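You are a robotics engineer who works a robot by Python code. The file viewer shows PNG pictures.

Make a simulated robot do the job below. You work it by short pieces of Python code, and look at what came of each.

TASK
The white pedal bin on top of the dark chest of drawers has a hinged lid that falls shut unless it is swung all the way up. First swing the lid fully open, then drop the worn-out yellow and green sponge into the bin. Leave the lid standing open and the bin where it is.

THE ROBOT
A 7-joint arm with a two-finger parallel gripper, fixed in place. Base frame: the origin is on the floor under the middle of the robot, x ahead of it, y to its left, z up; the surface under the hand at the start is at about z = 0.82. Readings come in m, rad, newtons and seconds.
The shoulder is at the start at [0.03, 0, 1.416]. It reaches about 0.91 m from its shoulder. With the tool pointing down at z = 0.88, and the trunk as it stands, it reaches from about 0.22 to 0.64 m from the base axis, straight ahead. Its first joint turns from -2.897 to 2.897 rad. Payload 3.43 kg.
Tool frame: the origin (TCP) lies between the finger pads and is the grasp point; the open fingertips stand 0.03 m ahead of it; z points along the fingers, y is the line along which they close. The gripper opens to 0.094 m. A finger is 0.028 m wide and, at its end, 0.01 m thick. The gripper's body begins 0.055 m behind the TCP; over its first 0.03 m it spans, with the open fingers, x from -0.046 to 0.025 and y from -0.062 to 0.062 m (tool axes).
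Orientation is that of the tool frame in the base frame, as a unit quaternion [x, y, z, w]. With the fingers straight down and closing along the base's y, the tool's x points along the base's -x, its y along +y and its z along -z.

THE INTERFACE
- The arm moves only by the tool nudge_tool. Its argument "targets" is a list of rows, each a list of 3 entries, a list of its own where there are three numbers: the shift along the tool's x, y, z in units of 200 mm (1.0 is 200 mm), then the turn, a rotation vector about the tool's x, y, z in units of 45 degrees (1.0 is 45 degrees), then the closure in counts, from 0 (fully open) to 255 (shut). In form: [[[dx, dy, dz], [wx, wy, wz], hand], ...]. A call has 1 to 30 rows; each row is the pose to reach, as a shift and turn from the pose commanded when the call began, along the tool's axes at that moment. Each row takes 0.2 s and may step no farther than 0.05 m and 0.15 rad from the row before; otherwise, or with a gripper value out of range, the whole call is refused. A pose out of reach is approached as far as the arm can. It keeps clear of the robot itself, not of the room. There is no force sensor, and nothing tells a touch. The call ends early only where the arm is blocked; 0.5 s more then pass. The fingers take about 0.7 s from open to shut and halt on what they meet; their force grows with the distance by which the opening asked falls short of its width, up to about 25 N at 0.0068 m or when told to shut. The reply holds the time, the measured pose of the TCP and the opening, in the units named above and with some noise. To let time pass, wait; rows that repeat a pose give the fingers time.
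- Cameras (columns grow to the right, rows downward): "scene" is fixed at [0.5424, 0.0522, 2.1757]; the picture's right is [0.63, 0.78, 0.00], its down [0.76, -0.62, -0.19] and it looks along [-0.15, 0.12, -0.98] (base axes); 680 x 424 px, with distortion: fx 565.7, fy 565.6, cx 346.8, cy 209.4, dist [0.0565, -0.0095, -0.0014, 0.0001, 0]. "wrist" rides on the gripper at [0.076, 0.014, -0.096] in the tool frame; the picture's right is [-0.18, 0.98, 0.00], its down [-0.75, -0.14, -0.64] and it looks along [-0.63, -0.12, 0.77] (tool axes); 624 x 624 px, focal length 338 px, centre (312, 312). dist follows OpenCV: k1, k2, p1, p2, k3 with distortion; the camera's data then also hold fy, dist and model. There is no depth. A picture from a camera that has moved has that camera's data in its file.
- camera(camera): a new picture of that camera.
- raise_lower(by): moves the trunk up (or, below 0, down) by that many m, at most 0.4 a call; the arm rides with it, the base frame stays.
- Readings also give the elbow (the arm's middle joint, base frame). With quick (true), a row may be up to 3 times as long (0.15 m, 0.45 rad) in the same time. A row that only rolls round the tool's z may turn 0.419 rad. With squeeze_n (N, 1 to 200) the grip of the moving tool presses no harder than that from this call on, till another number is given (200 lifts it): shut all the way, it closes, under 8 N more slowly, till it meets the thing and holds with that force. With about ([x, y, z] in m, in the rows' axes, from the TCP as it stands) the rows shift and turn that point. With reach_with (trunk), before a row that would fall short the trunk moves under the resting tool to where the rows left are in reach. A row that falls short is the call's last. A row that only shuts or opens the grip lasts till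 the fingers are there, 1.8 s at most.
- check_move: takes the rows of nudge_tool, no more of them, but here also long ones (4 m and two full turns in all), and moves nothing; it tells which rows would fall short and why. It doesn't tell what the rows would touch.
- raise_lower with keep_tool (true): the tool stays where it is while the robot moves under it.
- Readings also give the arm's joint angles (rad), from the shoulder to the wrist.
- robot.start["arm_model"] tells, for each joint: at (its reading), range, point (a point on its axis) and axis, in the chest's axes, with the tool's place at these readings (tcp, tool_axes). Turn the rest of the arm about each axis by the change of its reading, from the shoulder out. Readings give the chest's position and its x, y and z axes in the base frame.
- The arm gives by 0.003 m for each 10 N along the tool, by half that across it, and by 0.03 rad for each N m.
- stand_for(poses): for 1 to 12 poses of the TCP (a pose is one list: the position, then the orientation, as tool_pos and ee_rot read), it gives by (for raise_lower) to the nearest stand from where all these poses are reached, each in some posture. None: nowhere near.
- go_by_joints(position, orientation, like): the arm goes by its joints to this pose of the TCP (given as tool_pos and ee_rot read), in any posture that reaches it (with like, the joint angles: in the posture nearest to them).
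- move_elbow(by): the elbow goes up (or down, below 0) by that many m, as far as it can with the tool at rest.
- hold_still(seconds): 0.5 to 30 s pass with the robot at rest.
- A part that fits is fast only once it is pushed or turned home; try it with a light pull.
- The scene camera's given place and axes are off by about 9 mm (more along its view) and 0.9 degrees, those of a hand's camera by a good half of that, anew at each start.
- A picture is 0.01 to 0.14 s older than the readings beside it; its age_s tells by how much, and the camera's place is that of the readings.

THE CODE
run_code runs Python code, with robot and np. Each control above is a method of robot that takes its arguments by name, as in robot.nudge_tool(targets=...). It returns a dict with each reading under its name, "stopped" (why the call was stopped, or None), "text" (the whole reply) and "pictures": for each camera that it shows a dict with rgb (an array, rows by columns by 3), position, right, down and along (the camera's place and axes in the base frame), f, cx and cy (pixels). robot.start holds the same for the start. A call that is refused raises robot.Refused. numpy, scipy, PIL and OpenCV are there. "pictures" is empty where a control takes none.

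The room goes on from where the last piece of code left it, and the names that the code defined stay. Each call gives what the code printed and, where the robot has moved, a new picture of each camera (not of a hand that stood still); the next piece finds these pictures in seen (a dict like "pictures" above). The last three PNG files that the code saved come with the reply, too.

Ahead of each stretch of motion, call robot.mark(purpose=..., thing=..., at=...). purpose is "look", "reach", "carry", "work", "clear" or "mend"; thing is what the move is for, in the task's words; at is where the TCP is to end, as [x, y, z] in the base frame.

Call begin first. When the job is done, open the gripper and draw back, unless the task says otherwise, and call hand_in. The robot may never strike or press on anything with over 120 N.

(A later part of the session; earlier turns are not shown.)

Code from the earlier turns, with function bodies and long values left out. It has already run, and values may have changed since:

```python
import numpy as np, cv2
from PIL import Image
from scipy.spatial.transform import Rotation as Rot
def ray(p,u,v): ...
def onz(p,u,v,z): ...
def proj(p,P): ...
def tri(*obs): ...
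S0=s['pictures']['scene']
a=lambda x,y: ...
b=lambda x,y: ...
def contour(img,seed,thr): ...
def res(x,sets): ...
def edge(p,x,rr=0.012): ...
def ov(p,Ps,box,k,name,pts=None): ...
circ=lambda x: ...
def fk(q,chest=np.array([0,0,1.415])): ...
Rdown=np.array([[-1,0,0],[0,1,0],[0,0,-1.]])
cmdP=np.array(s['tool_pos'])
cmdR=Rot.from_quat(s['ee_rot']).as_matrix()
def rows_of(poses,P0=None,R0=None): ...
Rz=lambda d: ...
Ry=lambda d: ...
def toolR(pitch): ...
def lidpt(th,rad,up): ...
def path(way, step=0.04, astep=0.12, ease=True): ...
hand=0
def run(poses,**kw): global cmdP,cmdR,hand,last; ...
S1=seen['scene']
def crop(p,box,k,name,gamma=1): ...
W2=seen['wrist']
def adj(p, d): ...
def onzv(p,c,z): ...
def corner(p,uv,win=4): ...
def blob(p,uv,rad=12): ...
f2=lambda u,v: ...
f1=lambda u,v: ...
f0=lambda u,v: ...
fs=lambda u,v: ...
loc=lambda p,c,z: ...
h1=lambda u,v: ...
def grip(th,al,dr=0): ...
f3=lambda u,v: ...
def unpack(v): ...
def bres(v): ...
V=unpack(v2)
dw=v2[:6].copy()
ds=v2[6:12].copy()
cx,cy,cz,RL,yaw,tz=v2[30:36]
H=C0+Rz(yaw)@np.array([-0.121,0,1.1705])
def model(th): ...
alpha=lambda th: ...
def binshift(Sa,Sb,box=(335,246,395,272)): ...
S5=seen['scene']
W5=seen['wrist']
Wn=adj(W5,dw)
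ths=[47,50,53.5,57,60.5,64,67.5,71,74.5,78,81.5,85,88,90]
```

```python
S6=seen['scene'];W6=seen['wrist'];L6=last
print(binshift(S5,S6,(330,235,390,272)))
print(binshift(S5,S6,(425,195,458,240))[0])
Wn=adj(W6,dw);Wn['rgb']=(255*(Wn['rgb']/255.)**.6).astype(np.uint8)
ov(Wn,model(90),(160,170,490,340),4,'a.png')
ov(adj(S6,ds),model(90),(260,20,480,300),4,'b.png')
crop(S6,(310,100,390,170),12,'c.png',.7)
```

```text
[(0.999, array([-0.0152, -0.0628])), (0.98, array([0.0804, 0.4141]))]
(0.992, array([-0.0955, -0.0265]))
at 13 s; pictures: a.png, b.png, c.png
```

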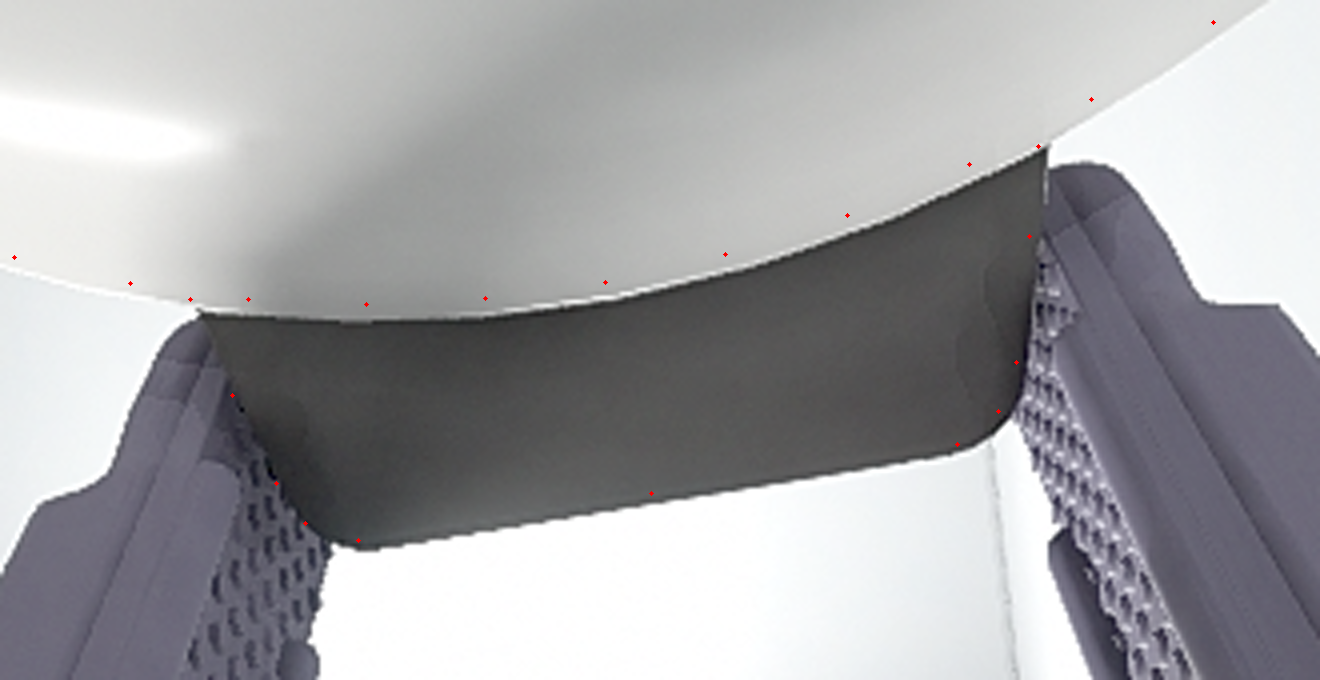

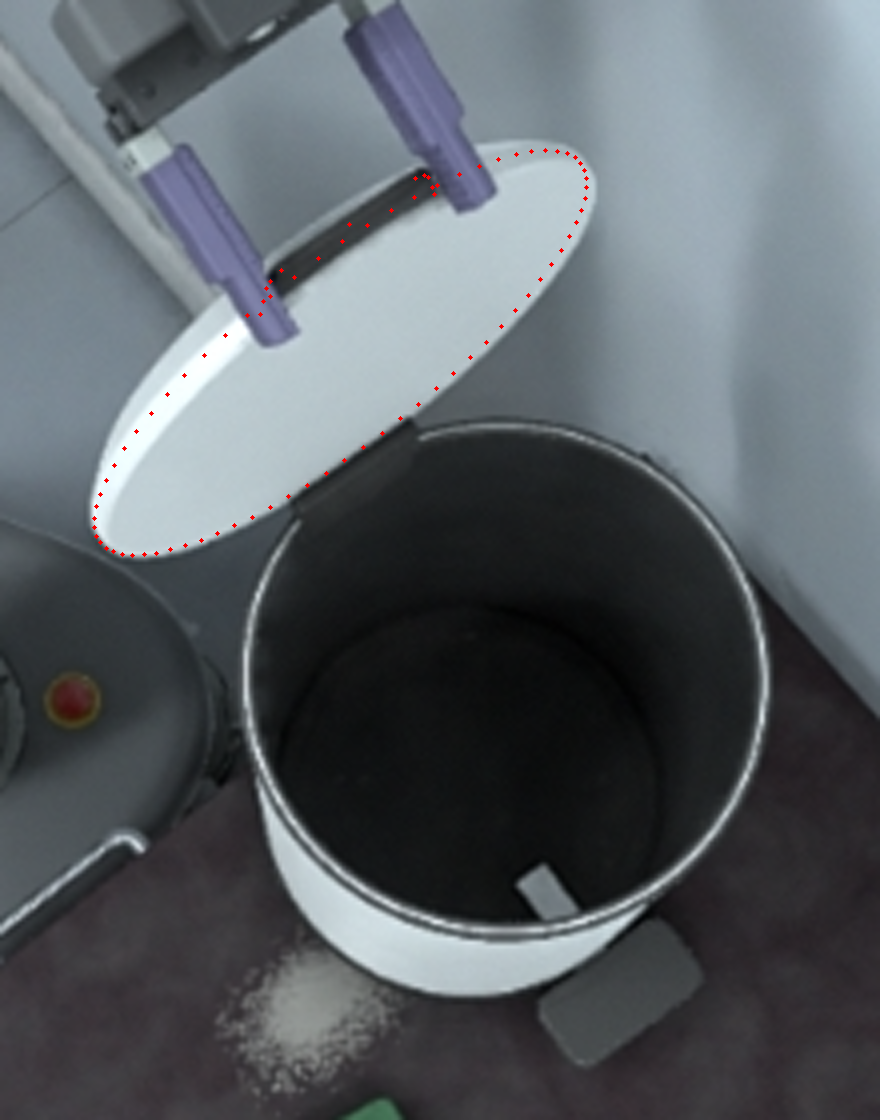

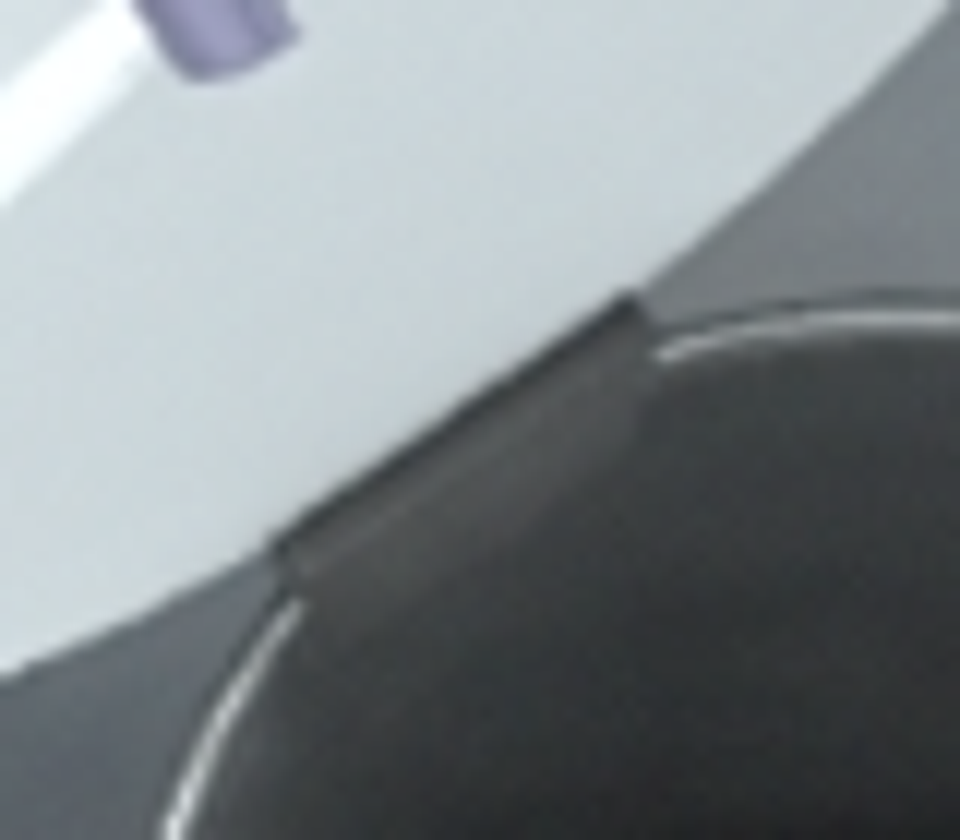

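```python
ps=[(*grip(th,al,.001),255) for th,al in[(92,26),(94.5,28),(96,29)]]
ps+=[(ps[-1][0],ps[-1][1],255),(ps[-1][0],ps[-1][1],0)]
print(robot.check_move(targets=rows_of(ps))['text'])
robot.mark(purpose='work',thing='lid of the pedal bin',at=ps[2][0].tolist())
run(ps[:3])
S7=robot.camera(camera='scene')['pictures']['scene']
print(binshift(S6,S7,(330,235,390,272)),binshift(S6,S7,(425,195,458,240))[0])
ov(adj(S7,ds),model(96),(260,20,480,300),4,'b.png')
```

```text
every row is in reach
time: 13.8
tool_pos: [0.2518, 0.2558, 1.4388]
ee_rot: [0.022, 0.832, -0.007, 0.554]
grip_width: 0.075
joint angles: [-1.957, 0.035, -0.513, 2.529, -1.405, 1.182, 2.522]
elbow: [0.0295, 0.0478, 1.7775]
joints allow a turn about the tool's z of: [0.349, -5.411]
trunk travel left (down, up): [-0.425, 0.165]
chest position: [0.0005, -0.0003, 1.4152]
chest axes: [[1.0, -0.0002, -0.0006], [0.0002, 1.0, -0.0002], [0.0006, 0.0002, 1.0]]
stopped None err [ 0.0018 -0.0004  0.0022] [ 0.012 -0.006  0.01 ]
[(0.998, array([-0.0645, -0.4031])), (0.972, array([ 0.2536, -0.0441]))] (0.997, array([-0.1808, -0.623 ]))
at 14 s; pictures: scene, wrist, b.png
```

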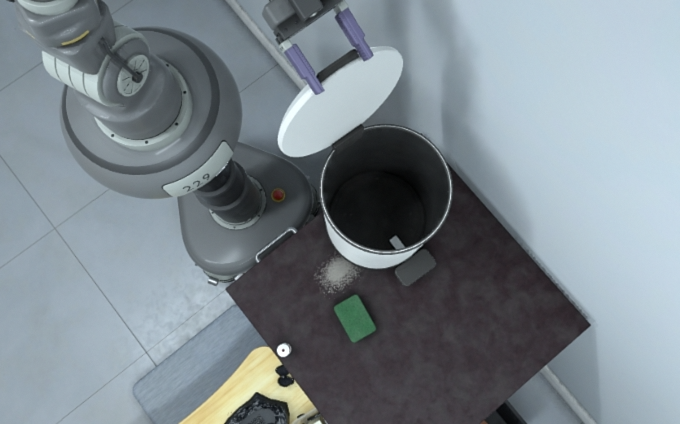

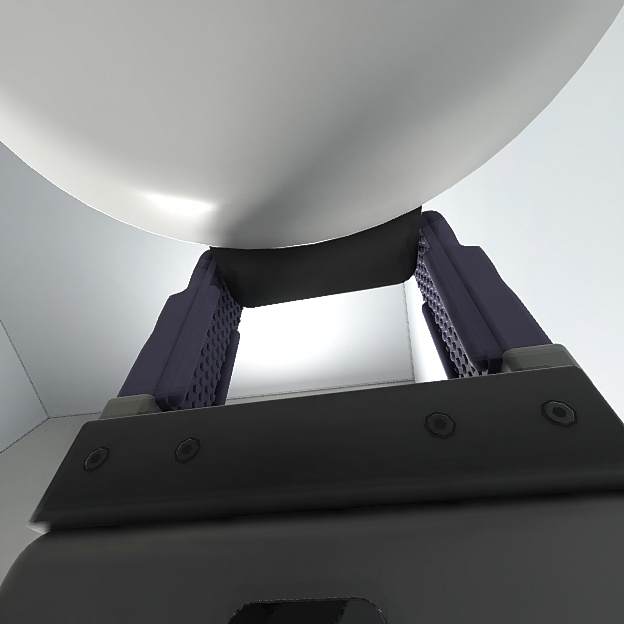

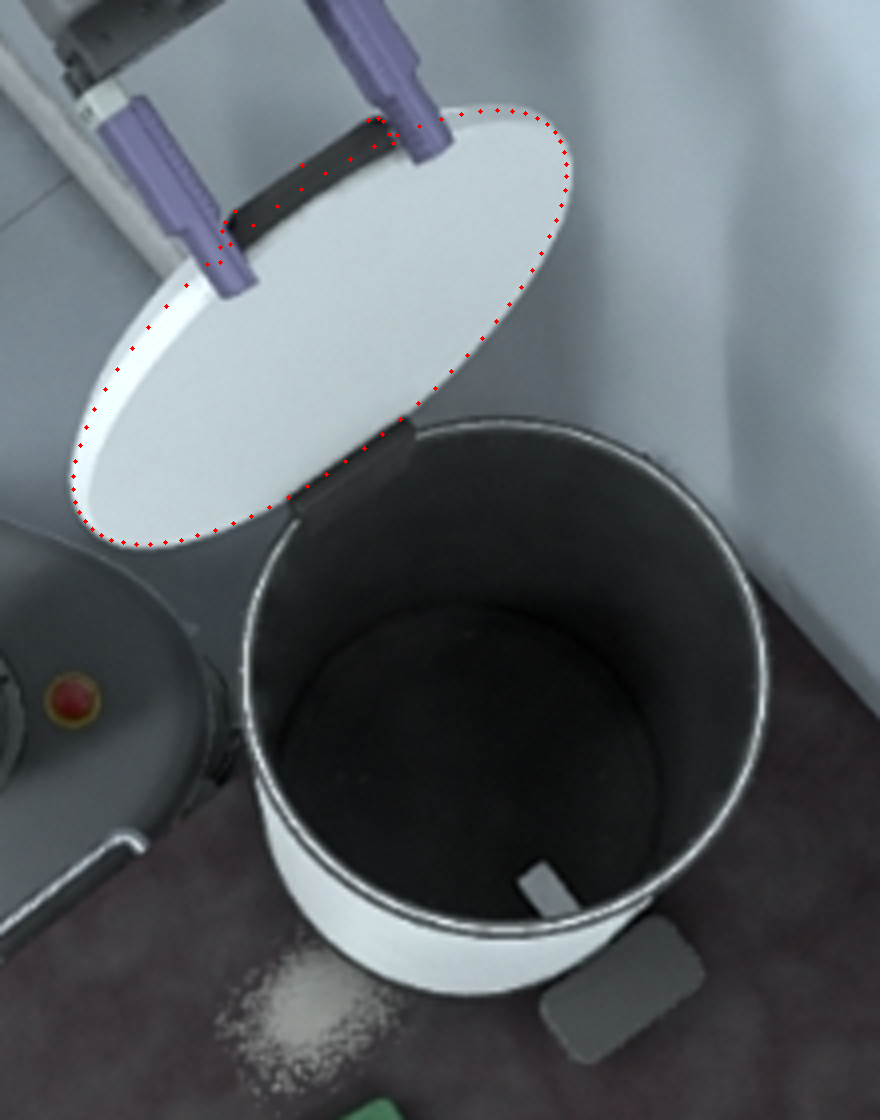

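```python
robot.mark(purpose='clear',thing='lid of the pedal bin',at=cmdP.tolist())
run([(cmdP,cmdR,0)])
S8=robot.camera(camera='scene')['pictures']['scene']
print(binshift(S6,S8,(330,235,390,272)),binshift(S6,S8,(425,195,458,240))[0])
ov(adj(S8,ds),model(96),(260,20,480,300),4,'b.png')
```

```text
time: 14.6
tool_pos: [0.2488, 0.2556, 1.4363]
ee_rot: [0.024, 0.834, -0.012, 0.552]
grip_width: 0.0939
joint angles: [-1.955, 0.038, -0.51, 2.529, -1.393, 1.182, 2.52]
elbow: [0.0291, 0.051, 1.7774]
joints allow a turn about the tool's z of: [0.349, -5.411]
trunk travel left (down, up): [-0.425, 0.165]
chest position: [0.0003, 0.0009, 1.4156]
chest axes: [[1.0, 0.0, -0.0002], [0.0, 1.0, -0.0002], [0.0002, 0.0002, 1.0]]
stopped None err [-0.0012 -0.0006 -0.0003] [ 0.006 -0.     0.001]
[(0.999, array([-0.0244, -0.4289])), (0.971, array([ 0.2847, -0.1095]))] (0.997, array([-0.1269, -0.6458]))
at 15 s; pictures: scene, wrist, b.png
```

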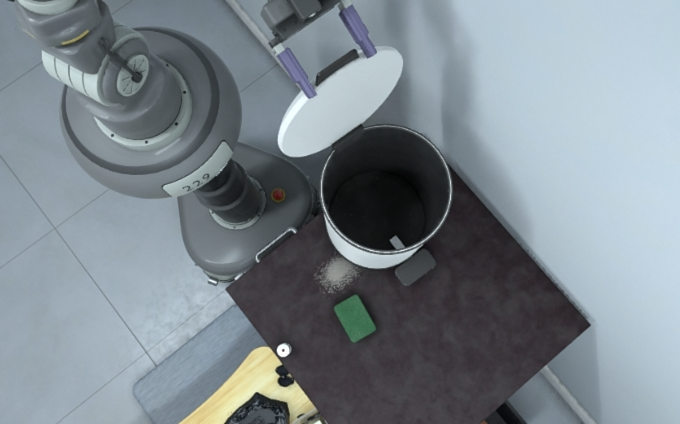

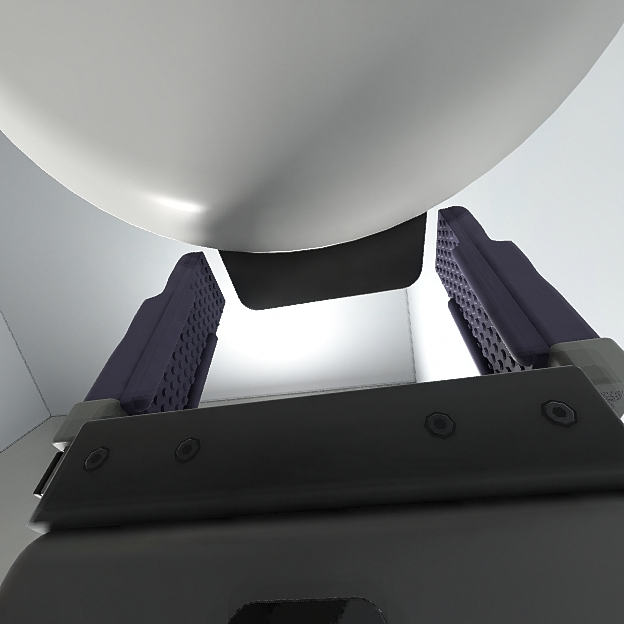

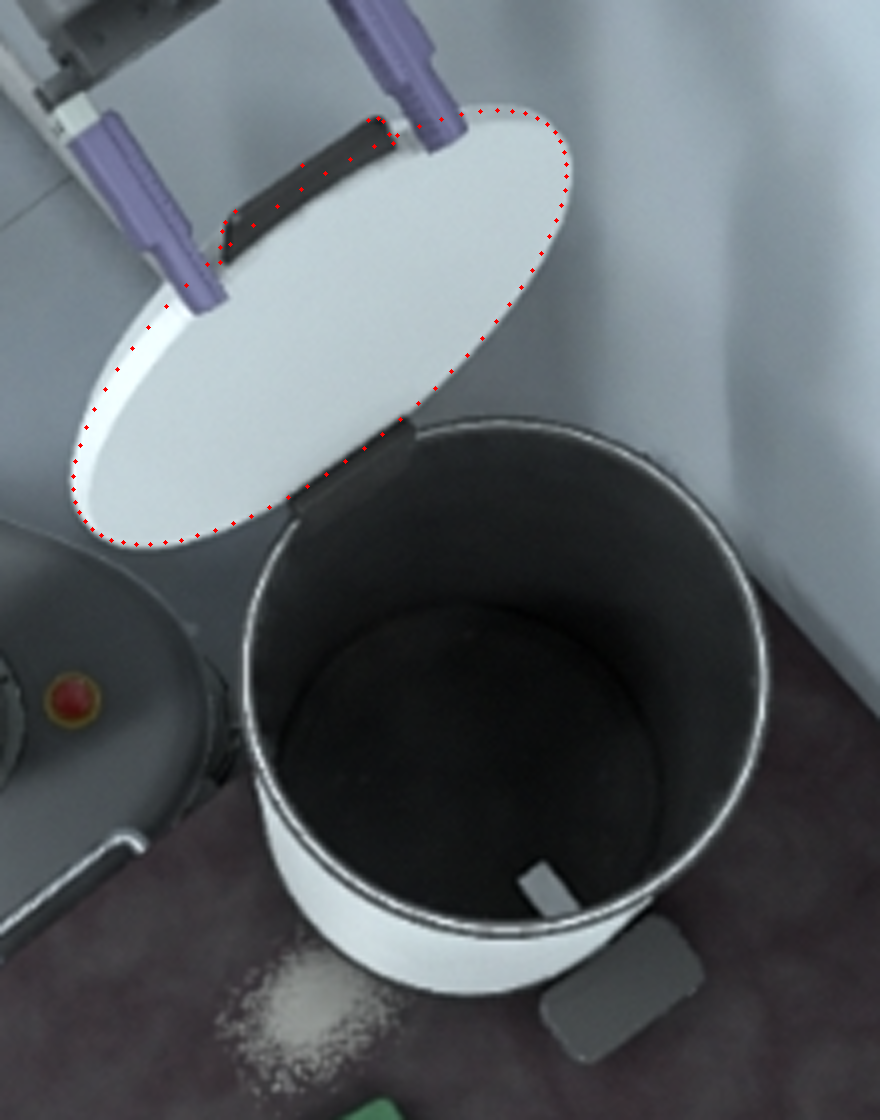

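```python
def avg(n=6):
    ps=[robot.camera(camera='scene')['pictures']['scene'] for i in range(n)]
    q=dict(ps[0]);q['rgb']=np.mean([p['rgb'] for p in ps],0).round().astype(np.uint8);return q
S9=avg()
def sh(Sa,Sb,box):
    x0,y0,x1,y1=box
    A=cv2.cvtColor(Sa['rgb'],cv2.COLOR_RGB2GRAY).astype(np.float32);Bq=cv2.cvtColor(Sb['rgb'],cv2.COLOR_RGB2GRAY).astype(np.float32)
    M=np.array([[1,0,x0],[0,1,y0]],np.float32)
    cc,M=cv2.findTransformECC(A[y0:y1,x0:x1],Bq,M,cv2.MOTION_TRANSLATION,(3,200,1e-7),None,3);du,dv=M[:,2]-[x0,y0]
    return np.array([.63*du+.76*dv,.78*du-.62*dv]).round(2)
boxes=dict(lever=(385,231,404,246),pedal=(392,266,425,290),foot=(345,257,395,273),rimR=(425,140,458,235),rimL=(318,160,345,225),hingeR=(356,125,372,136),sponge=(330,290,380,345),lidL=(274,125,300,160),lidR=(385,42,408,80))
for k,bx in boxes.items():
    try: print(k,'6->7',sh(S6,S7,bx) if 'lid' not in k else '', '7->8',sh(S7,S8,bx),'8->9',sh(S8,S9,bx),'6->9',sh(S6,S9,bx) if 'lid' not in k else '')
    except Exception as e: print(k,'fail')
W8=seen['wrist']
Wn=adj(W8,dw);ov(Wn,model(96),(0,0,624,340),2,'a.png')
crop(S9,(375,220,450,300),12,'b.png',.6)
```

```text
lever 6->7 [-0.26  0.49] 7->8 [-0.03  0.09] 8->9 [-0.01 -0.  ] 6->9 [-0.3   0.56]
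pedal 6->7 [0.   0.39] 7->8 [ 0.19 -0.11] 8->9 [ 0.21 -0.12] 6->9 [-0.02  0.44]
foot 6->7 [-0.36  0.12] 7->8 [-0.11 -0.01] 8->9 [-0.06 -0.05] 6->9 [-0.43  0.13]
rimR 6->7 [-0.56  0.09] 7->8 [-0.02  0.06] 8->9 [-0.02  0.  ] 6->9 [-0.54  0.15]
rimL 6->7 [-0.56  0.19] 7->8 [-0.    0.08] 8->9 [0.01 0.02] 6->9 [-0.55  0.23]
hingeR 6->7 [-0.88 -0.62] 7->8 [0.21 0.07] 8->9 [0.24 0.08] 6->9 [-0.91 -0.7 ]
sponge 6->7 [0. 0.] 7->8 [0.01 0.  ] 8->9 [ 0.02 -0.02] 6->9 [ 0.03 -0.  ]
lidL 6->7  7->8 [ 0.07 -0.03] 8->9 [0.01 0.01] 6->9 
lidR 6->7  7->8 [-0.08 -0.02] 8->9 [-0.02 -0.01] 6->9
at 15 s; pictures: a.png, b.png
```

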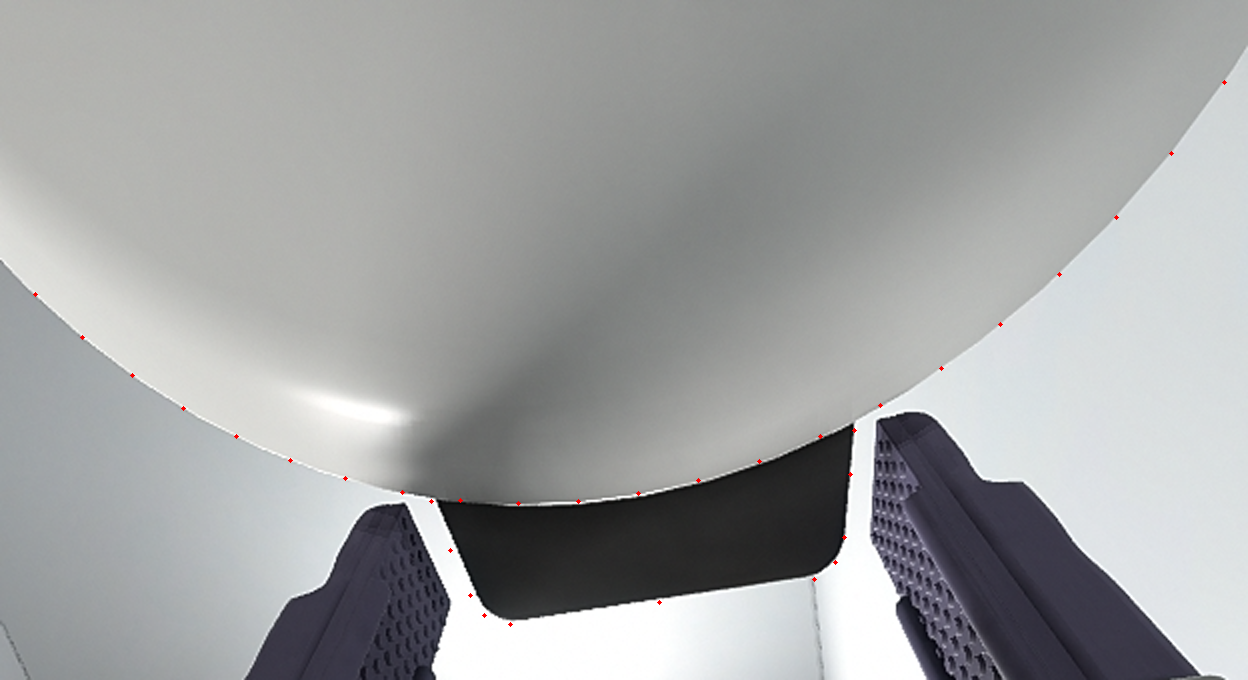

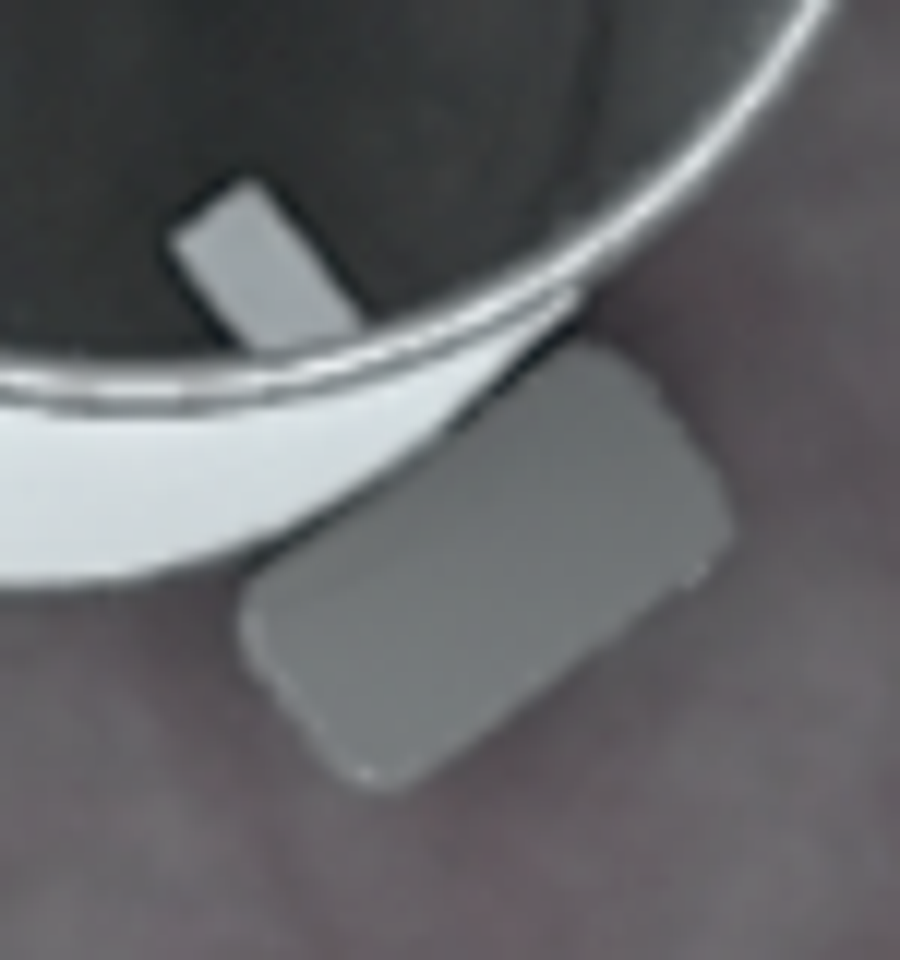

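```python
robot.mark(purpose='work',thing='lid of the pedal bin',at=grip(98,31,.002)[0].tolist())
H=H+np.array([-.0008,.0008,0])
P,R=grip(96,29,.002)
run([(cmdP,cmdR,255)],squeeze_n=3)
S10=avg(3)
run([(*grip(97,30,.002),255),(*grip(98,31,.002),255)])
S11=avg(3)
for k,bx in boxes.items():
    try: print(k,'9->10',sh(S9,S10,bx),'10->11',sh(S10,S11,bx))
    except Exception as e: print(k,'fail')
ov(adj(S11,ds),model(98),(260,20,480,300),4,'b.png')
```

```text
time: 17.5
tool_pos: [0.2494, 0.2541, 1.4367]
ee_rot: [0.023, 0.833, -0.012, 0.552]
grip_width: 0.0763
joint angles: [-1.951, 0.042, -0.504, 2.529, -1.393, 1.182, 2.522]
elbow: [0.0309, 0.0511, 1.7778]
joints allow a turn about the tool's z of: [0.349, -5.411]
trunk travel left (down, up): [-0.425, 0.165]
chest position: [0.0001, 0.001, 1.4157]
chest axes: [[1.0, 0.0, 0.0], [0.0, 1.0, -0.0002], [0.0, 0.0002, 1.0]]
stopped None err [-0.0006 -0.0021  0.0001] [ 0.005 -0.001  0.003]
time: 18.4
tool_pos: [0.2413, 0.2552, 1.4369]
ee_rot: [0.025, 0.832, -0.014, 0.554]
grip_width: 0.0766
joint angles: [-1.963, 0.044, -0.487, 2.525, -1.367, 1.203, 2.524]
elbow: [0.0274, 0.0488, 1.7761]
joints allow a turn about the tool's z of: [0.349, -5.411]
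trunk travel left (down, up): [-0.425, 0.165]
chest position: [0.0004, -0.0013, 1.4153]
chest axes: [[1.0, -0.0002, -0.0006], [0.0002, 1.0, 0.0002], [0.0006, -0.0002, 1.0]]
stopped None err [ 0.0008 -0.0022  0.0004] [ 0.004 -0.006 -0.003]
lever 9->10 [-0.43  0.13] 10->11 [-0.45 -0.81]
pedal 9->10 [0.   0.23] 10->11 [-0.37 -1.13]
foot 9->10 [-0.43 -0.18] 10->11 [-0.44 -0.36]
rimR 9->10 [-0.55 -0.17] 10->11 [-0.64 -0.51]
rimL 9->10 [-0.49 -0.18] 10->11 [-0.51 -0.53]
hingeR 9->10 [-0.38 -0.56] 10->11 [0.02 0.29]
sponge 9->10 [ 0.   -0.01] 10->11 [0.01 0.01]
lidL 9->10 [-0.03 -0.94] 10->11 [-1.31  0.27]
lidR 9->10 [-1.04 -0.92] 10->11 [-0.04  0.31]
at 18 s; pictures: scene, wrist, b.png
```

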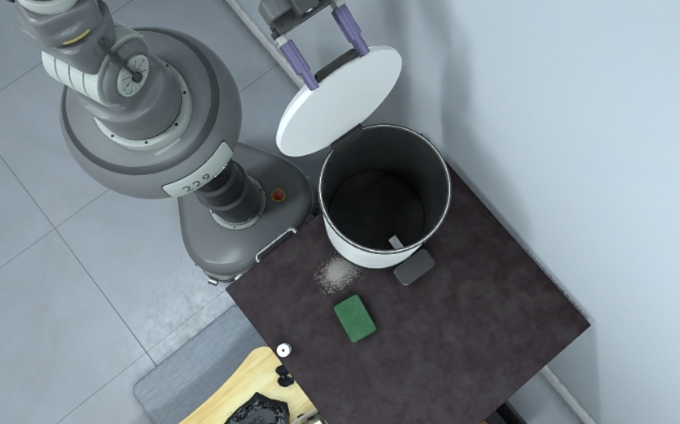

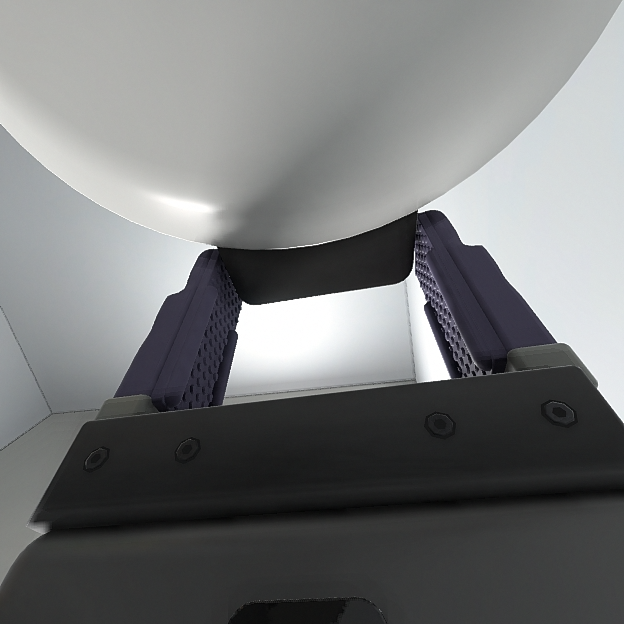

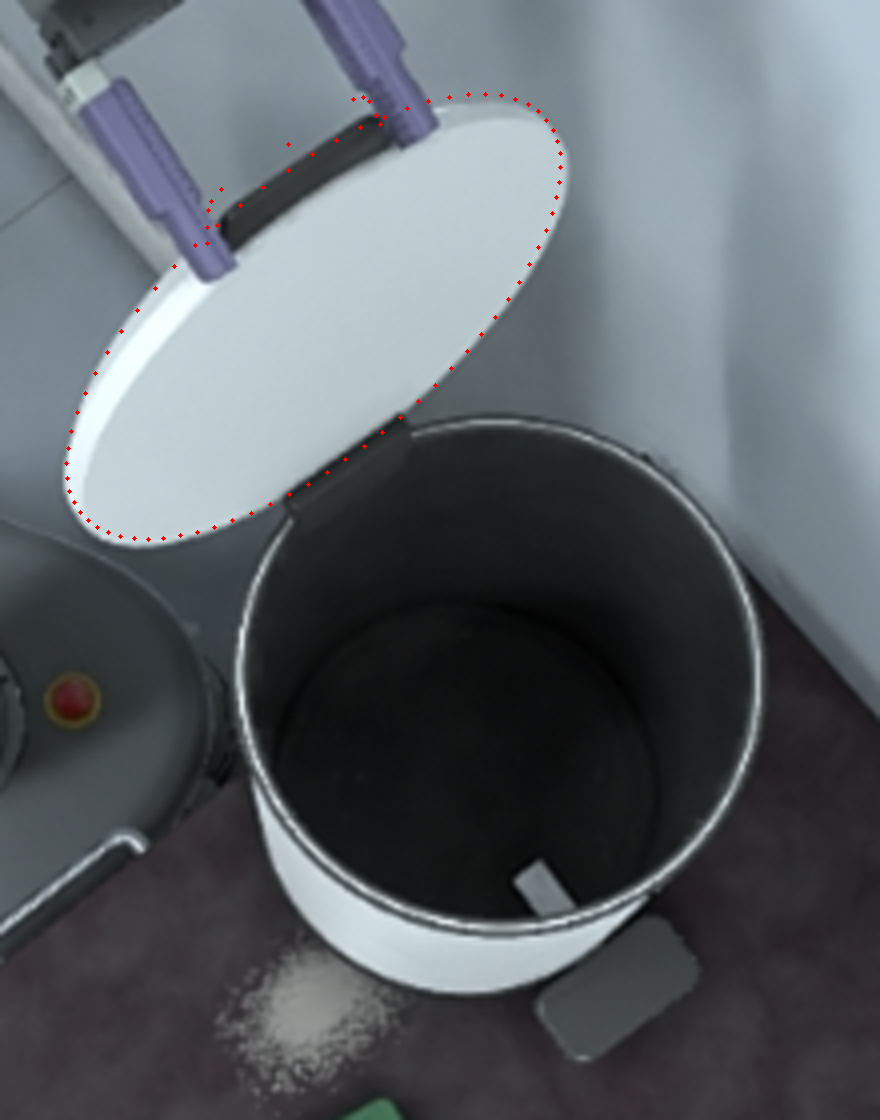

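```python
def sponge_mask(p):
    im=p['rgb'].astype(int);return ((im[...,1]-im[...,0]>18)&(im[...,1]-im[...,2]>8)).astype(np.uint8)
def spts(p,seed):
    n,l=cv2.connectedComponents(sponge_mask(p));m=(l==l[seed[1],seed[0]]).astype(np.uint8)
    return max(cv2.findContours(m,cv2.RETR_EXTERNAL,cv2.CHAIN_APPROX_NONE)[0],key=len)[:,0]
for z in (.835,.845,.855):
  for nm,p,seed in[('S',adj(S9,ds),(355,318)),('W2',V['W2'],(208,215)),('W1',V['W1'],(252,260))]:
    Q=onzv(p,spts(p,seed),z);rc=cv2.minAreaRect((Q[:,:2]*1000).astype(np.float32));print(z,nm,np.round(rc[0],1),np.round(rc[1],1),round(rc[2],1),cv2.boxPoints(rc).round(0).tolist())
crop(W2,(170,170,260,260),10,'a.png',.6)
crop(S1,(380,20,560,230),5,'b.png',.7);print(proj(adj(S1,ds),V['W1']['position']))
def jac(q):
    P,R,_=fk(q);J=np.zeros((6,7))
    for i in range(7):
        d=np.array(q,float);d[i]+=1e-5;P2,R2,_=fk(d);J[:3,i]=(P2-P)/1e-5;J[3:,i]=Rot.from_matrix(R2@R.T).as_rotvec()/1e-5
    return P,R,J
def track(q,poses,k=0,qh=None):
    q=np.array(q,float);out=[]
    for Pg,Rg,*_ in poses:
        for it in range(4):
            P,R,J=jac(q);e=np.r_[Pg-P,Rot.from_matrix(Rg@R.T).as_rotvec()];Ji=np.linalg.pinv(J)
            q=q+Ji@e+(k*(np.eye(7)-Ji@J)@(qh-q) if k and it==0 else 0)
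        out.append(q.copy())
    return out
qs=track([-0.407,1.049,-0.03,1.201,0.152,1.133,0.365],[grip(th,alpha(th)) for th in range(3,91,3)])
print(qs[14],qs[-1])
```

```text
0.835 S [557.2  56.3] [67.6 97.6] 80.0 [[503.0, 32.0], [599.0, 15.0], [611.0, 81.0], [515.0, 98.0]]
0.835 W2 [558.9  51.1] [66.3 97.1] 80.8 [[506.0, 26.0], [602.0, 11.0], [612.0, 76.0], [516.0, 92.0]]
0.835 W1 [572.3  49.7] [64.  71.6] 80.8 [[532.0, 24.0], [603.0, 12.0], [613.0, 76.0], [542.0, 87.0]]
0.845 S [557.1  56.2] [67.1 96.9] 80.0 [[504.0, 32.0], [599.0, 15.0], [611.0, 81.0], [515.0, 98.0]]
0.845 W2 [558.1  55. ] [65.1 95.3] 80.8 [[506.0, 30.0], [600.0, 15.0], [610.0, 79.0], [516.0, 95.0]]
0.845 W1 [570.   52.7] [63.2 70.7] 80.8 [[530.0, 27.0], [600.0, 16.0], [610.0, 78.0], [540.0, 90.0]]
0.855 S [557.   56.2] [66.6 96.1] 80.0 [[504.0, 32.0], [598.0, 15.0], [610.0, 81.0], [515.0, 97.0]]
0.855 W2 [557.2  58.8] [63.8 93.5] 80.8 [[506.0, 35.0], [598.0, 20.0], [608.0, 83.0], [516.0, 98.0]]
0.855 W1 [567.6  55.7] [62.3 69.7] 80.8 [[528.0, 30.0], [597.0, 19.0], [607.0, 81.0], [538.0, 92.0]]
[[422.9343  79.751 ]]
[-0.9518  0.3496 -0.3926  1.9708 -0.276   0.5082  0.8776] [-1.9072  0.0443 -0.5663  2.5017 -1.4402  1.1055  2.4719]
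at 18 s; pictures: a.png, b.png
```

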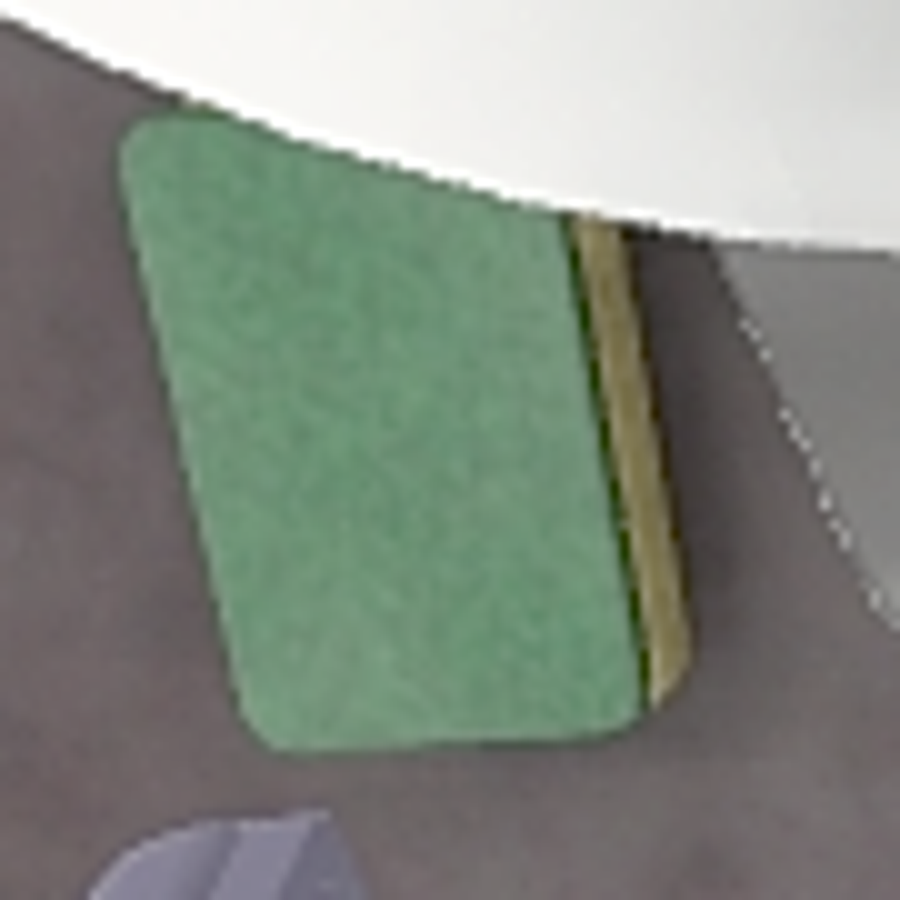

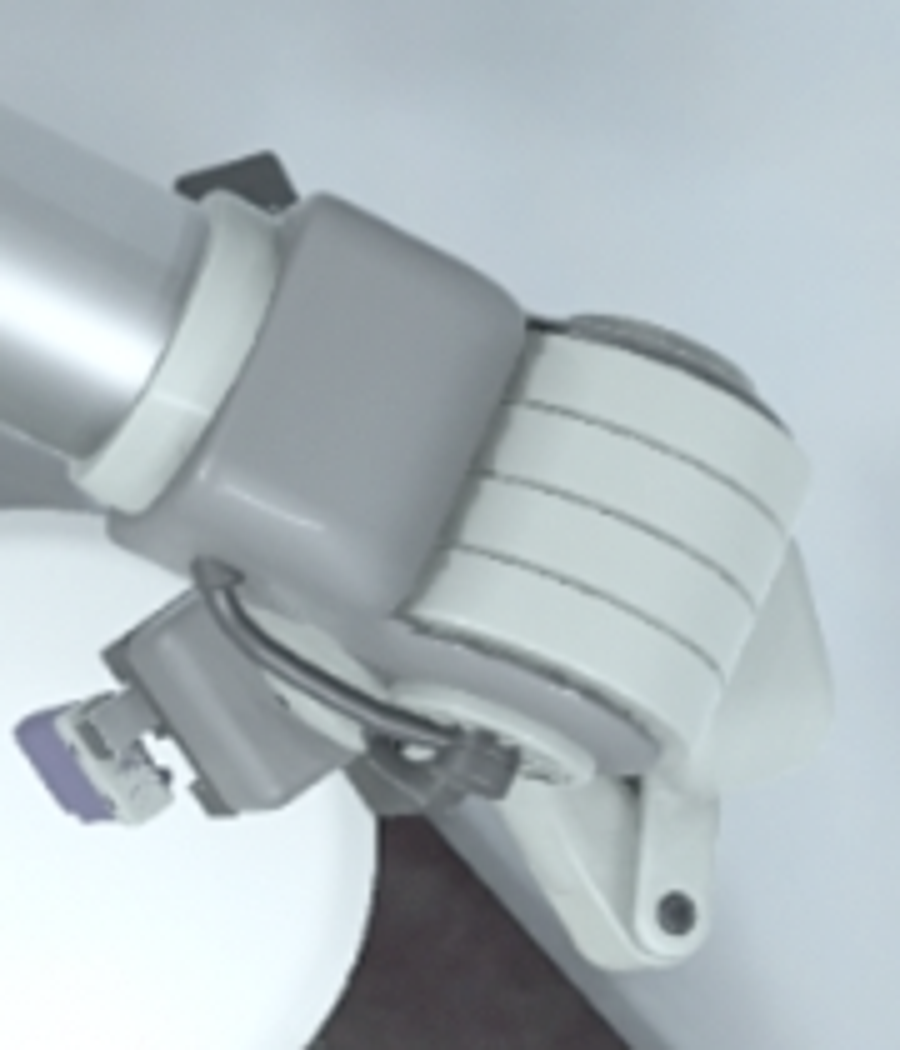

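```python
H=H+np.array([-.002,-.002,0]);CB=H[:2]+(Rz(yaw)@[.121,0,0])[:2];print(H,CB)
def d_obs(X):
    X=np.atleast_2d(X)
    L=(X-H)@(Rz(yaw)@Ry(-np.radians(96)))
    dr=np.maximum(np.hypot(L[:,0]-.121,L[:,1])-.125,0);dz=np.maximum(np.maximum(L[:,2]-.02,-.005-L[:,2]),0);dl=np.hypot(dr,dz)
    dt=np.linalg.norm(np.maximum(abs(L-[.25,0,0])-[.017,.039,.004],0),axis=1)
    rb=np.hypot(*(X[:,:2]-CB).T);db=np.hypot(np.maximum(abs(rb-.118)-.006,0),np.maximum(X[:,2]-1.172,0))
    return np.minimum(dl,dt),db
def grid(x,y,z,n=4): return np.array(np.meshgrid(np.linspace(*x,n),np.linspace(*y,n),np.linspace(*z,n))).reshape(3,-1).T
parts={'fing':np.vstack([grid((-.014,.014),(.047,.058),(-.055,.03)),grid((-.014,.014),(-.058,-.047),(-.055,.03))]),
'body':grid((-.046,.03),(-.065,.065),(-.13,-.055),6),'cam':grid((.05,.115),(-.015,.043),(-.135,-.075)),'brk':grid((-.1,-.03),(-.01,.085),(-.19,-.09))}
def clear(q,chest=np.array([0,0,1.415])):
    P,R,J=fk(q,chest);o={}
    for k,g_ in parts.items(): o[k]=[d.min() for d in d_obs(P+g_@R.T)]
    for k,a_,b_,r_ in[('up',J[1],J[3],.065),('fore',J[3],J[5],.06),('wr',J[5],J[6],.065)]:
        o[k]=[d.min()-r_ for d in d_obs(np.linspace(a_,b_,15))]
    kl=min(o,key=lambda k:o[k][0]);kb=min(o,key=lambda k:o[k][1])
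    return f"{P.round(3)} elbow {J[3].round(2)} lid {kl} {o[kl][0]:.3f} bin {kb} {o[kb][1]:.3f} q {np.round(q,2)}"
def TR(yawd,pitch): return Rz(np.radians(yawd))@Ry(-np.radians(pitch))@Rdown
from scipy.interpolate import PchipInterpolator,CubicSpline
def smooth(way,n=60):
    # way rows: x,y,z,yaw,pitch,hand ; gives dense waypoints on a smooth curve
    w=np.array(way,float);d=np.r_[0,np.cumsum(np.linalg.norm(np.diff(w[:,:3],axis=0),axis=1)**.8)]
    f=PchipInterpolator(d,w)(np.linspace(0,d[-1],n))[1:]
    return [(r_[:3],TR(r_[3],r_[4]),r_[5]) for r_ in f]
yd=np.degrees(yaw)
hand_=hand;hand=0
way=[[*cmdP,yd,67,0],[.245,.25,1.485,yd,62,0],[.29,.205,1.53,-6,45,0],[.40,.11,1.49,-9.5,22,0],[.52,.045,1.30,-9.5,5,0],[.5575,.045,1.10,-9.5,0,0],[.5575,.054,.93,-9.5,0,0]]
pl=path(smooth(way),step=.044);hand=hand_
print(len(pl))
for q in track(last['joint angles'],pl+[(np.array([.5575,.056,.853]),TR(-9.5,0),0)]): print(clear(q))
```

```text
[0.2841 0.2529 1.1705] [0.405  0.2463]
23
[0.241 0.256 1.458] elbow [0.04 0.03 1.78] lid fing 0.008 bin fing 0.262 q [-1.97 -0.03 -0.48  2.49 -1.33  1.23  2.41]
[0.249 0.246 1.495] elbow [ 0.06 -0.03  1.78] lid fing 0.033 bin fing 0.297 q [-1.96 -0.2  -0.49  2.42 -1.24  1.28  2.19]
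[0.265 0.229 1.517] elbow [ 0.08 -0.07  1.77] lid fing 0.056 bin fing 0.315 q [-1.93 -0.31 -0.53  2.36 -1.17  1.29  2.  ]
[0.284 0.21  1.529] elbow [ 0.09 -0.1   1.76] lid fing 0.074 bin fing 0.326 q [-1.91 -0.39 -0.59  2.3  -1.09  1.28  1.85]
[0.308 0.188 1.528] elbow [ 0.09 -0.12  1.76] lid fing 0.087 bin fing 0.325 q [-1.89 -0.44 -0.69  2.26 -1.03  1.26  1.71]
[0.337 0.161 1.52 ] elbow [ 0.1  -0.13  1.75] lid cam 0.094 bin fing 0.316 q [-1.88 -0.49 -0.82  2.22 -0.98  1.23  1.56]
[0.368 0.135 1.507] elbow [ 0.11 -0.14  1.74] lid cam 0.087 bin fing 0.305 q [-1.9  -0.51 -0.97  2.16 -0.93  1.2   1.42]
[0.399 0.111 1.491] elbow [ 0.13 -0.15  1.74] lid cam 0.091 bin fing 0.287 q [-1.96 -0.53 -1.16  2.1  -0.89  1.17  1.29]
[0.428 0.092 1.466] elbow [ 0.15 -0.15  1.73] lid cam 0.100 bin fing 0.262 q [-2.06 -0.56 -1.36  2.05 -0.87  1.15  1.19]
[0.452 0.076 1.436] elbow [ 0.18 -0.15  1.71] lid cam 0.114 bin fing 0.231 q [-2.16 -0.61 -1.53  2.   -0.89  1.13  1.13]
[0.474 0.064 1.402] elbow [ 0.21 -0.16  1.69] lid cam 0.124 bin fing 0.199 q [-2.24 -0.69 -1.66  1.96 -0.92  1.12  1.1 ]
[0.494 0.053 1.365] elbow [ 0.23 -0.17  1.67] lid cam 0.133 bin fing 0.166 q [-2.32 -0.77 -1.77  1.92 -0.97  1.11  1.08]
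[0.511 0.047 1.327] elbow [ 0.26 -0.17  1.65] lid cam 0.142 bin fing 0.134 q [-2.38 -0.86 -1.86  1.87 -1.02  1.1   1.07]
[0.524 0.045 1.287] elbow [ 0.28 -0.17  1.62] lid cam 0.150 bin fing 0.103 q [-2.44 -0.94 -1.94  1.83 -1.06  1.08  1.07]
[0.535 0.045 1.246] elbow [ 0.3  -0.17  1.59] lid cam 0.159 bin fing 0.080 q [-2.49 -1.02 -2.01  1.78 -1.11  1.06  1.06]
[0.545 0.045 1.205] elbow [ 0.32 -0.16  1.56] lid cam 0.166 bin fing 0.073 q [-2.54 -1.1  -2.08  1.73 -1.15  1.03  1.06]
[0.553 0.045 1.163] elbow [ 0.34 -0.16  1.53] lid cam 0.173 bin cam 0.068 q [-2.57 -1.18 -2.13  1.68 -1.19  1.01  1.05]
[0.557 0.045 1.121] elbow [ 0.35 -0.15  1.51] lid up 0.177 bin cam 0.033 q [-2.61 -1.26 -2.18  1.63 -1.24  0.97  1.06]
[0.557 0.045 1.078] elbow [ 0.36 -0.15  1.48] lid up 0.171 bin cam 0.023 q [-2.64 -1.34 -2.23  1.58 -1.29  0.92  1.07]
[0.557 0.047 1.036] elbow [ 0.37 -0.14  1.45] lid up 0.164 bin cam 0.022 q [-2.67 -1.41 -2.28  1.53 -1.33  0.88  1.08]
[0.557 0.049 0.993] elbow [ 0.37 -0.13  1.42] lid up 0.156 bin cam 0.019 q [-2.7  -1.5  -2.32  1.46 -1.37  0.84  1.08]
[0.557 0.052 0.951] elbow [ 0.37 -0.12  1.38] lid up 0.146 bin cam 0.016 q [-2.74 -1.59 -2.35  1.37 -1.4   0.81  1.07]
[0.557 0.054 0.93 ] elbow [ 0.37 -0.11  1.37] lid up 0.141 bin cam 0.015 q [-2.76 -1.63 -2.36  1.32 -1.4   0.79  1.05]
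[0.557 0.056 0.853] elbow [ 0.37 -0.08  1.3 ] lid up 0.120 bin cam 0.013 q [-2.82 -1.82 -2.37  1.08 -1.41  0.75  0.96]
at 18 s; pictures: none, as the robot has not moved
```

```python
GS=np.array([.5625,.0552,.853]);RS=TR(-9.5,-4)
def trial(way,show=True):
    global hand
    h_=hand;hand=0;pl=path(smooth(way),step=.044);hand=h_
    qs=track(last['joint angles'],pl+[(GS,RS,0)])
    for q in (qs if show else qs[-1:]): print(clear(q))
    return pl
way=[[*cmdP,yd,67,0],[.26,.257,1.475,yd,60,0],[.33,.255,1.505,-4,42,0],[.45,.22,1.48,-6,18,0],[.545,.11,1.36,-9,2,0],[.57,.045,1.17,-9.5,-4,0],[.568,.053,.93,-9.5,-4,0]]
pl=trial(way)
```

```text
[0.248 0.257 1.457] elbow [0.04 0.02 1.78] lid fing 0.009 bin fing 0.260 q [-1.95 -0.04 -0.5   2.48 -1.33  1.2   2.39]
[0.269 0.257 1.482] elbow [ 0.05 -0.01  1.78] lid fing 0.032 bin fing 0.282 q [-1.91 -0.14 -0.54  2.39 -1.25  1.16  2.16]
[0.294 0.256 1.497] elbow [ 0.06 -0.03  1.78] lid fing 0.055 bin fing 0.295 q [-1.88 -0.18 -0.62  2.3  -1.15  1.09  1.95]
[0.322 0.255 1.504] elbow [ 0.06 -0.03  1.78] lid cam 0.076 bin fing 0.302 q [-1.85 -0.17 -0.72  2.2  -1.01  1.02  1.73]
[0.353 0.252 1.504] elbow [ 0.06 -0.01  1.78] lid cam 0.069 bin fing 0.302 q [-1.83 -0.11 -0.85  2.1  -0.82  0.94  1.49]
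[0.386 0.245 1.499] elbow [0.06 0.02 1.78] lid cam 0.070 bin fing 0.298 q [-1.81 -0.01 -1.02  2.   -0.54  0.87  1.17]
[0.42  0.233 1.49 ] elbow [0.06 0.08 1.77] lid cam 0.081 bin fing 0.288 q [-1.67  0.17 -1.12  1.89 -0.13  0.86  0.75]
[0.456 0.216 1.477] elbow [0.08 0.12 1.76] lid cam 0.102 bin fing 0.273 q [-1.39  0.31 -1.04  1.77  0.15  0.95  0.45]
[0.485 0.192 1.456] elbow [0.12 0.14 1.74] lid cam 0.122 bin fing 0.252 q [-1.18  0.41 -0.96  1.7   0.3   1.01  0.28]
[0.509 0.166 1.431] elbow [0.15 0.15 1.73] lid cam 0.141 bin fing 0.227 q [-1.02  0.49 -0.91  1.66  0.39  1.05  0.17]
[0.528 0.14  1.402] elbow [0.19 0.15 1.71] lid cam 0.159 bin fing 0.199 q [-0.89  0.57 -0.86  1.63  0.45  1.07  0.07]
[0.542 0.115 1.369] elbow [0.22 0.15 1.69] lid up 0.156 bin fing 0.169 q [-0.78  0.64 -0.82  1.61  0.51  1.07 -0.  ]
[0.552 0.095 1.332] elbow [0.24 0.15 1.67] lid up 0.142 bin fing 0.137 q [-0.7   0.71 -0.77  1.6   0.55  1.05 -0.07]
[0.559 0.076 1.293] elbow [0.27 0.14 1.65] lid up 0.128 bin fing 0.110 q [-0.62  0.79 -0.73  1.58  0.59  1.03 -0.13]
[0.565 0.061 1.253] elbow [0.29 0.14 1.63] lid up 0.116 bin fing 0.091 q [-0.56  0.86 -0.69  1.57  0.63  0.99 -0.18]
[0.569 0.049 1.212] elbow [0.31 0.13 1.6 ] lid up 0.103 bin fing 0.085 q [-0.51  0.94 -0.65  1.55  0.67  0.95 -0.21]
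[0.57  0.045 1.168] elbow [0.33 0.13 1.58] lid up 0.092 bin cam 0.085 q [-0.47  1.02 -0.61  1.53  0.71  0.9  -0.24]
[0.57  0.045 1.125] elbow [0.34 0.13 1.55] lid up 0.080 bin cam 0.047 q [-0.45  1.1  -0.57  1.51  0.74  0.84 -0.26]
[0.57  0.045 1.082] elbow [0.36 0.13 1.52] lid up 0.069 bin cam 0.030 q [-0.42  1.19 -0.54  1.47  0.78  0.79 -0.27]
[0.57  0.046 1.038] elbow [0.37 0.12 1.49] lid up 0.053 bin cam 0.029 q [-0.4   1.28 -0.5   1.41  0.8   0.74 -0.28]
[0.569 0.048 0.995] elbow [0.37 0.12 1.45] lid up 0.038 bin cam 0.028 q [-0.38  1.37 -0.48  1.34  0.82  0.71 -0.27]
[0.568 0.051 0.952] elbow [0.38 0.12 1.42] lid up 0.023 bin cam 0.025 q [-0.37  1.48 -0.46  1.25  0.84  0.68 -0.26]
[0.568 0.053 0.93 ] elbow [0.38 0.11 1.4 ] lid up 0.016 bin cam 0.023 q [-0.36  1.53 -0.46  1.19  0.84  0.68 -0.24]
[0.562 0.055 0.853] elbow [0.37 0.1  1.32] lid up -0.001 bin fore 0.001 q [-0.33  1.74 -0.46  0.96  0.85  0.67 -0.17]
at 18 s; pictures: none, as the robot has not moved
```

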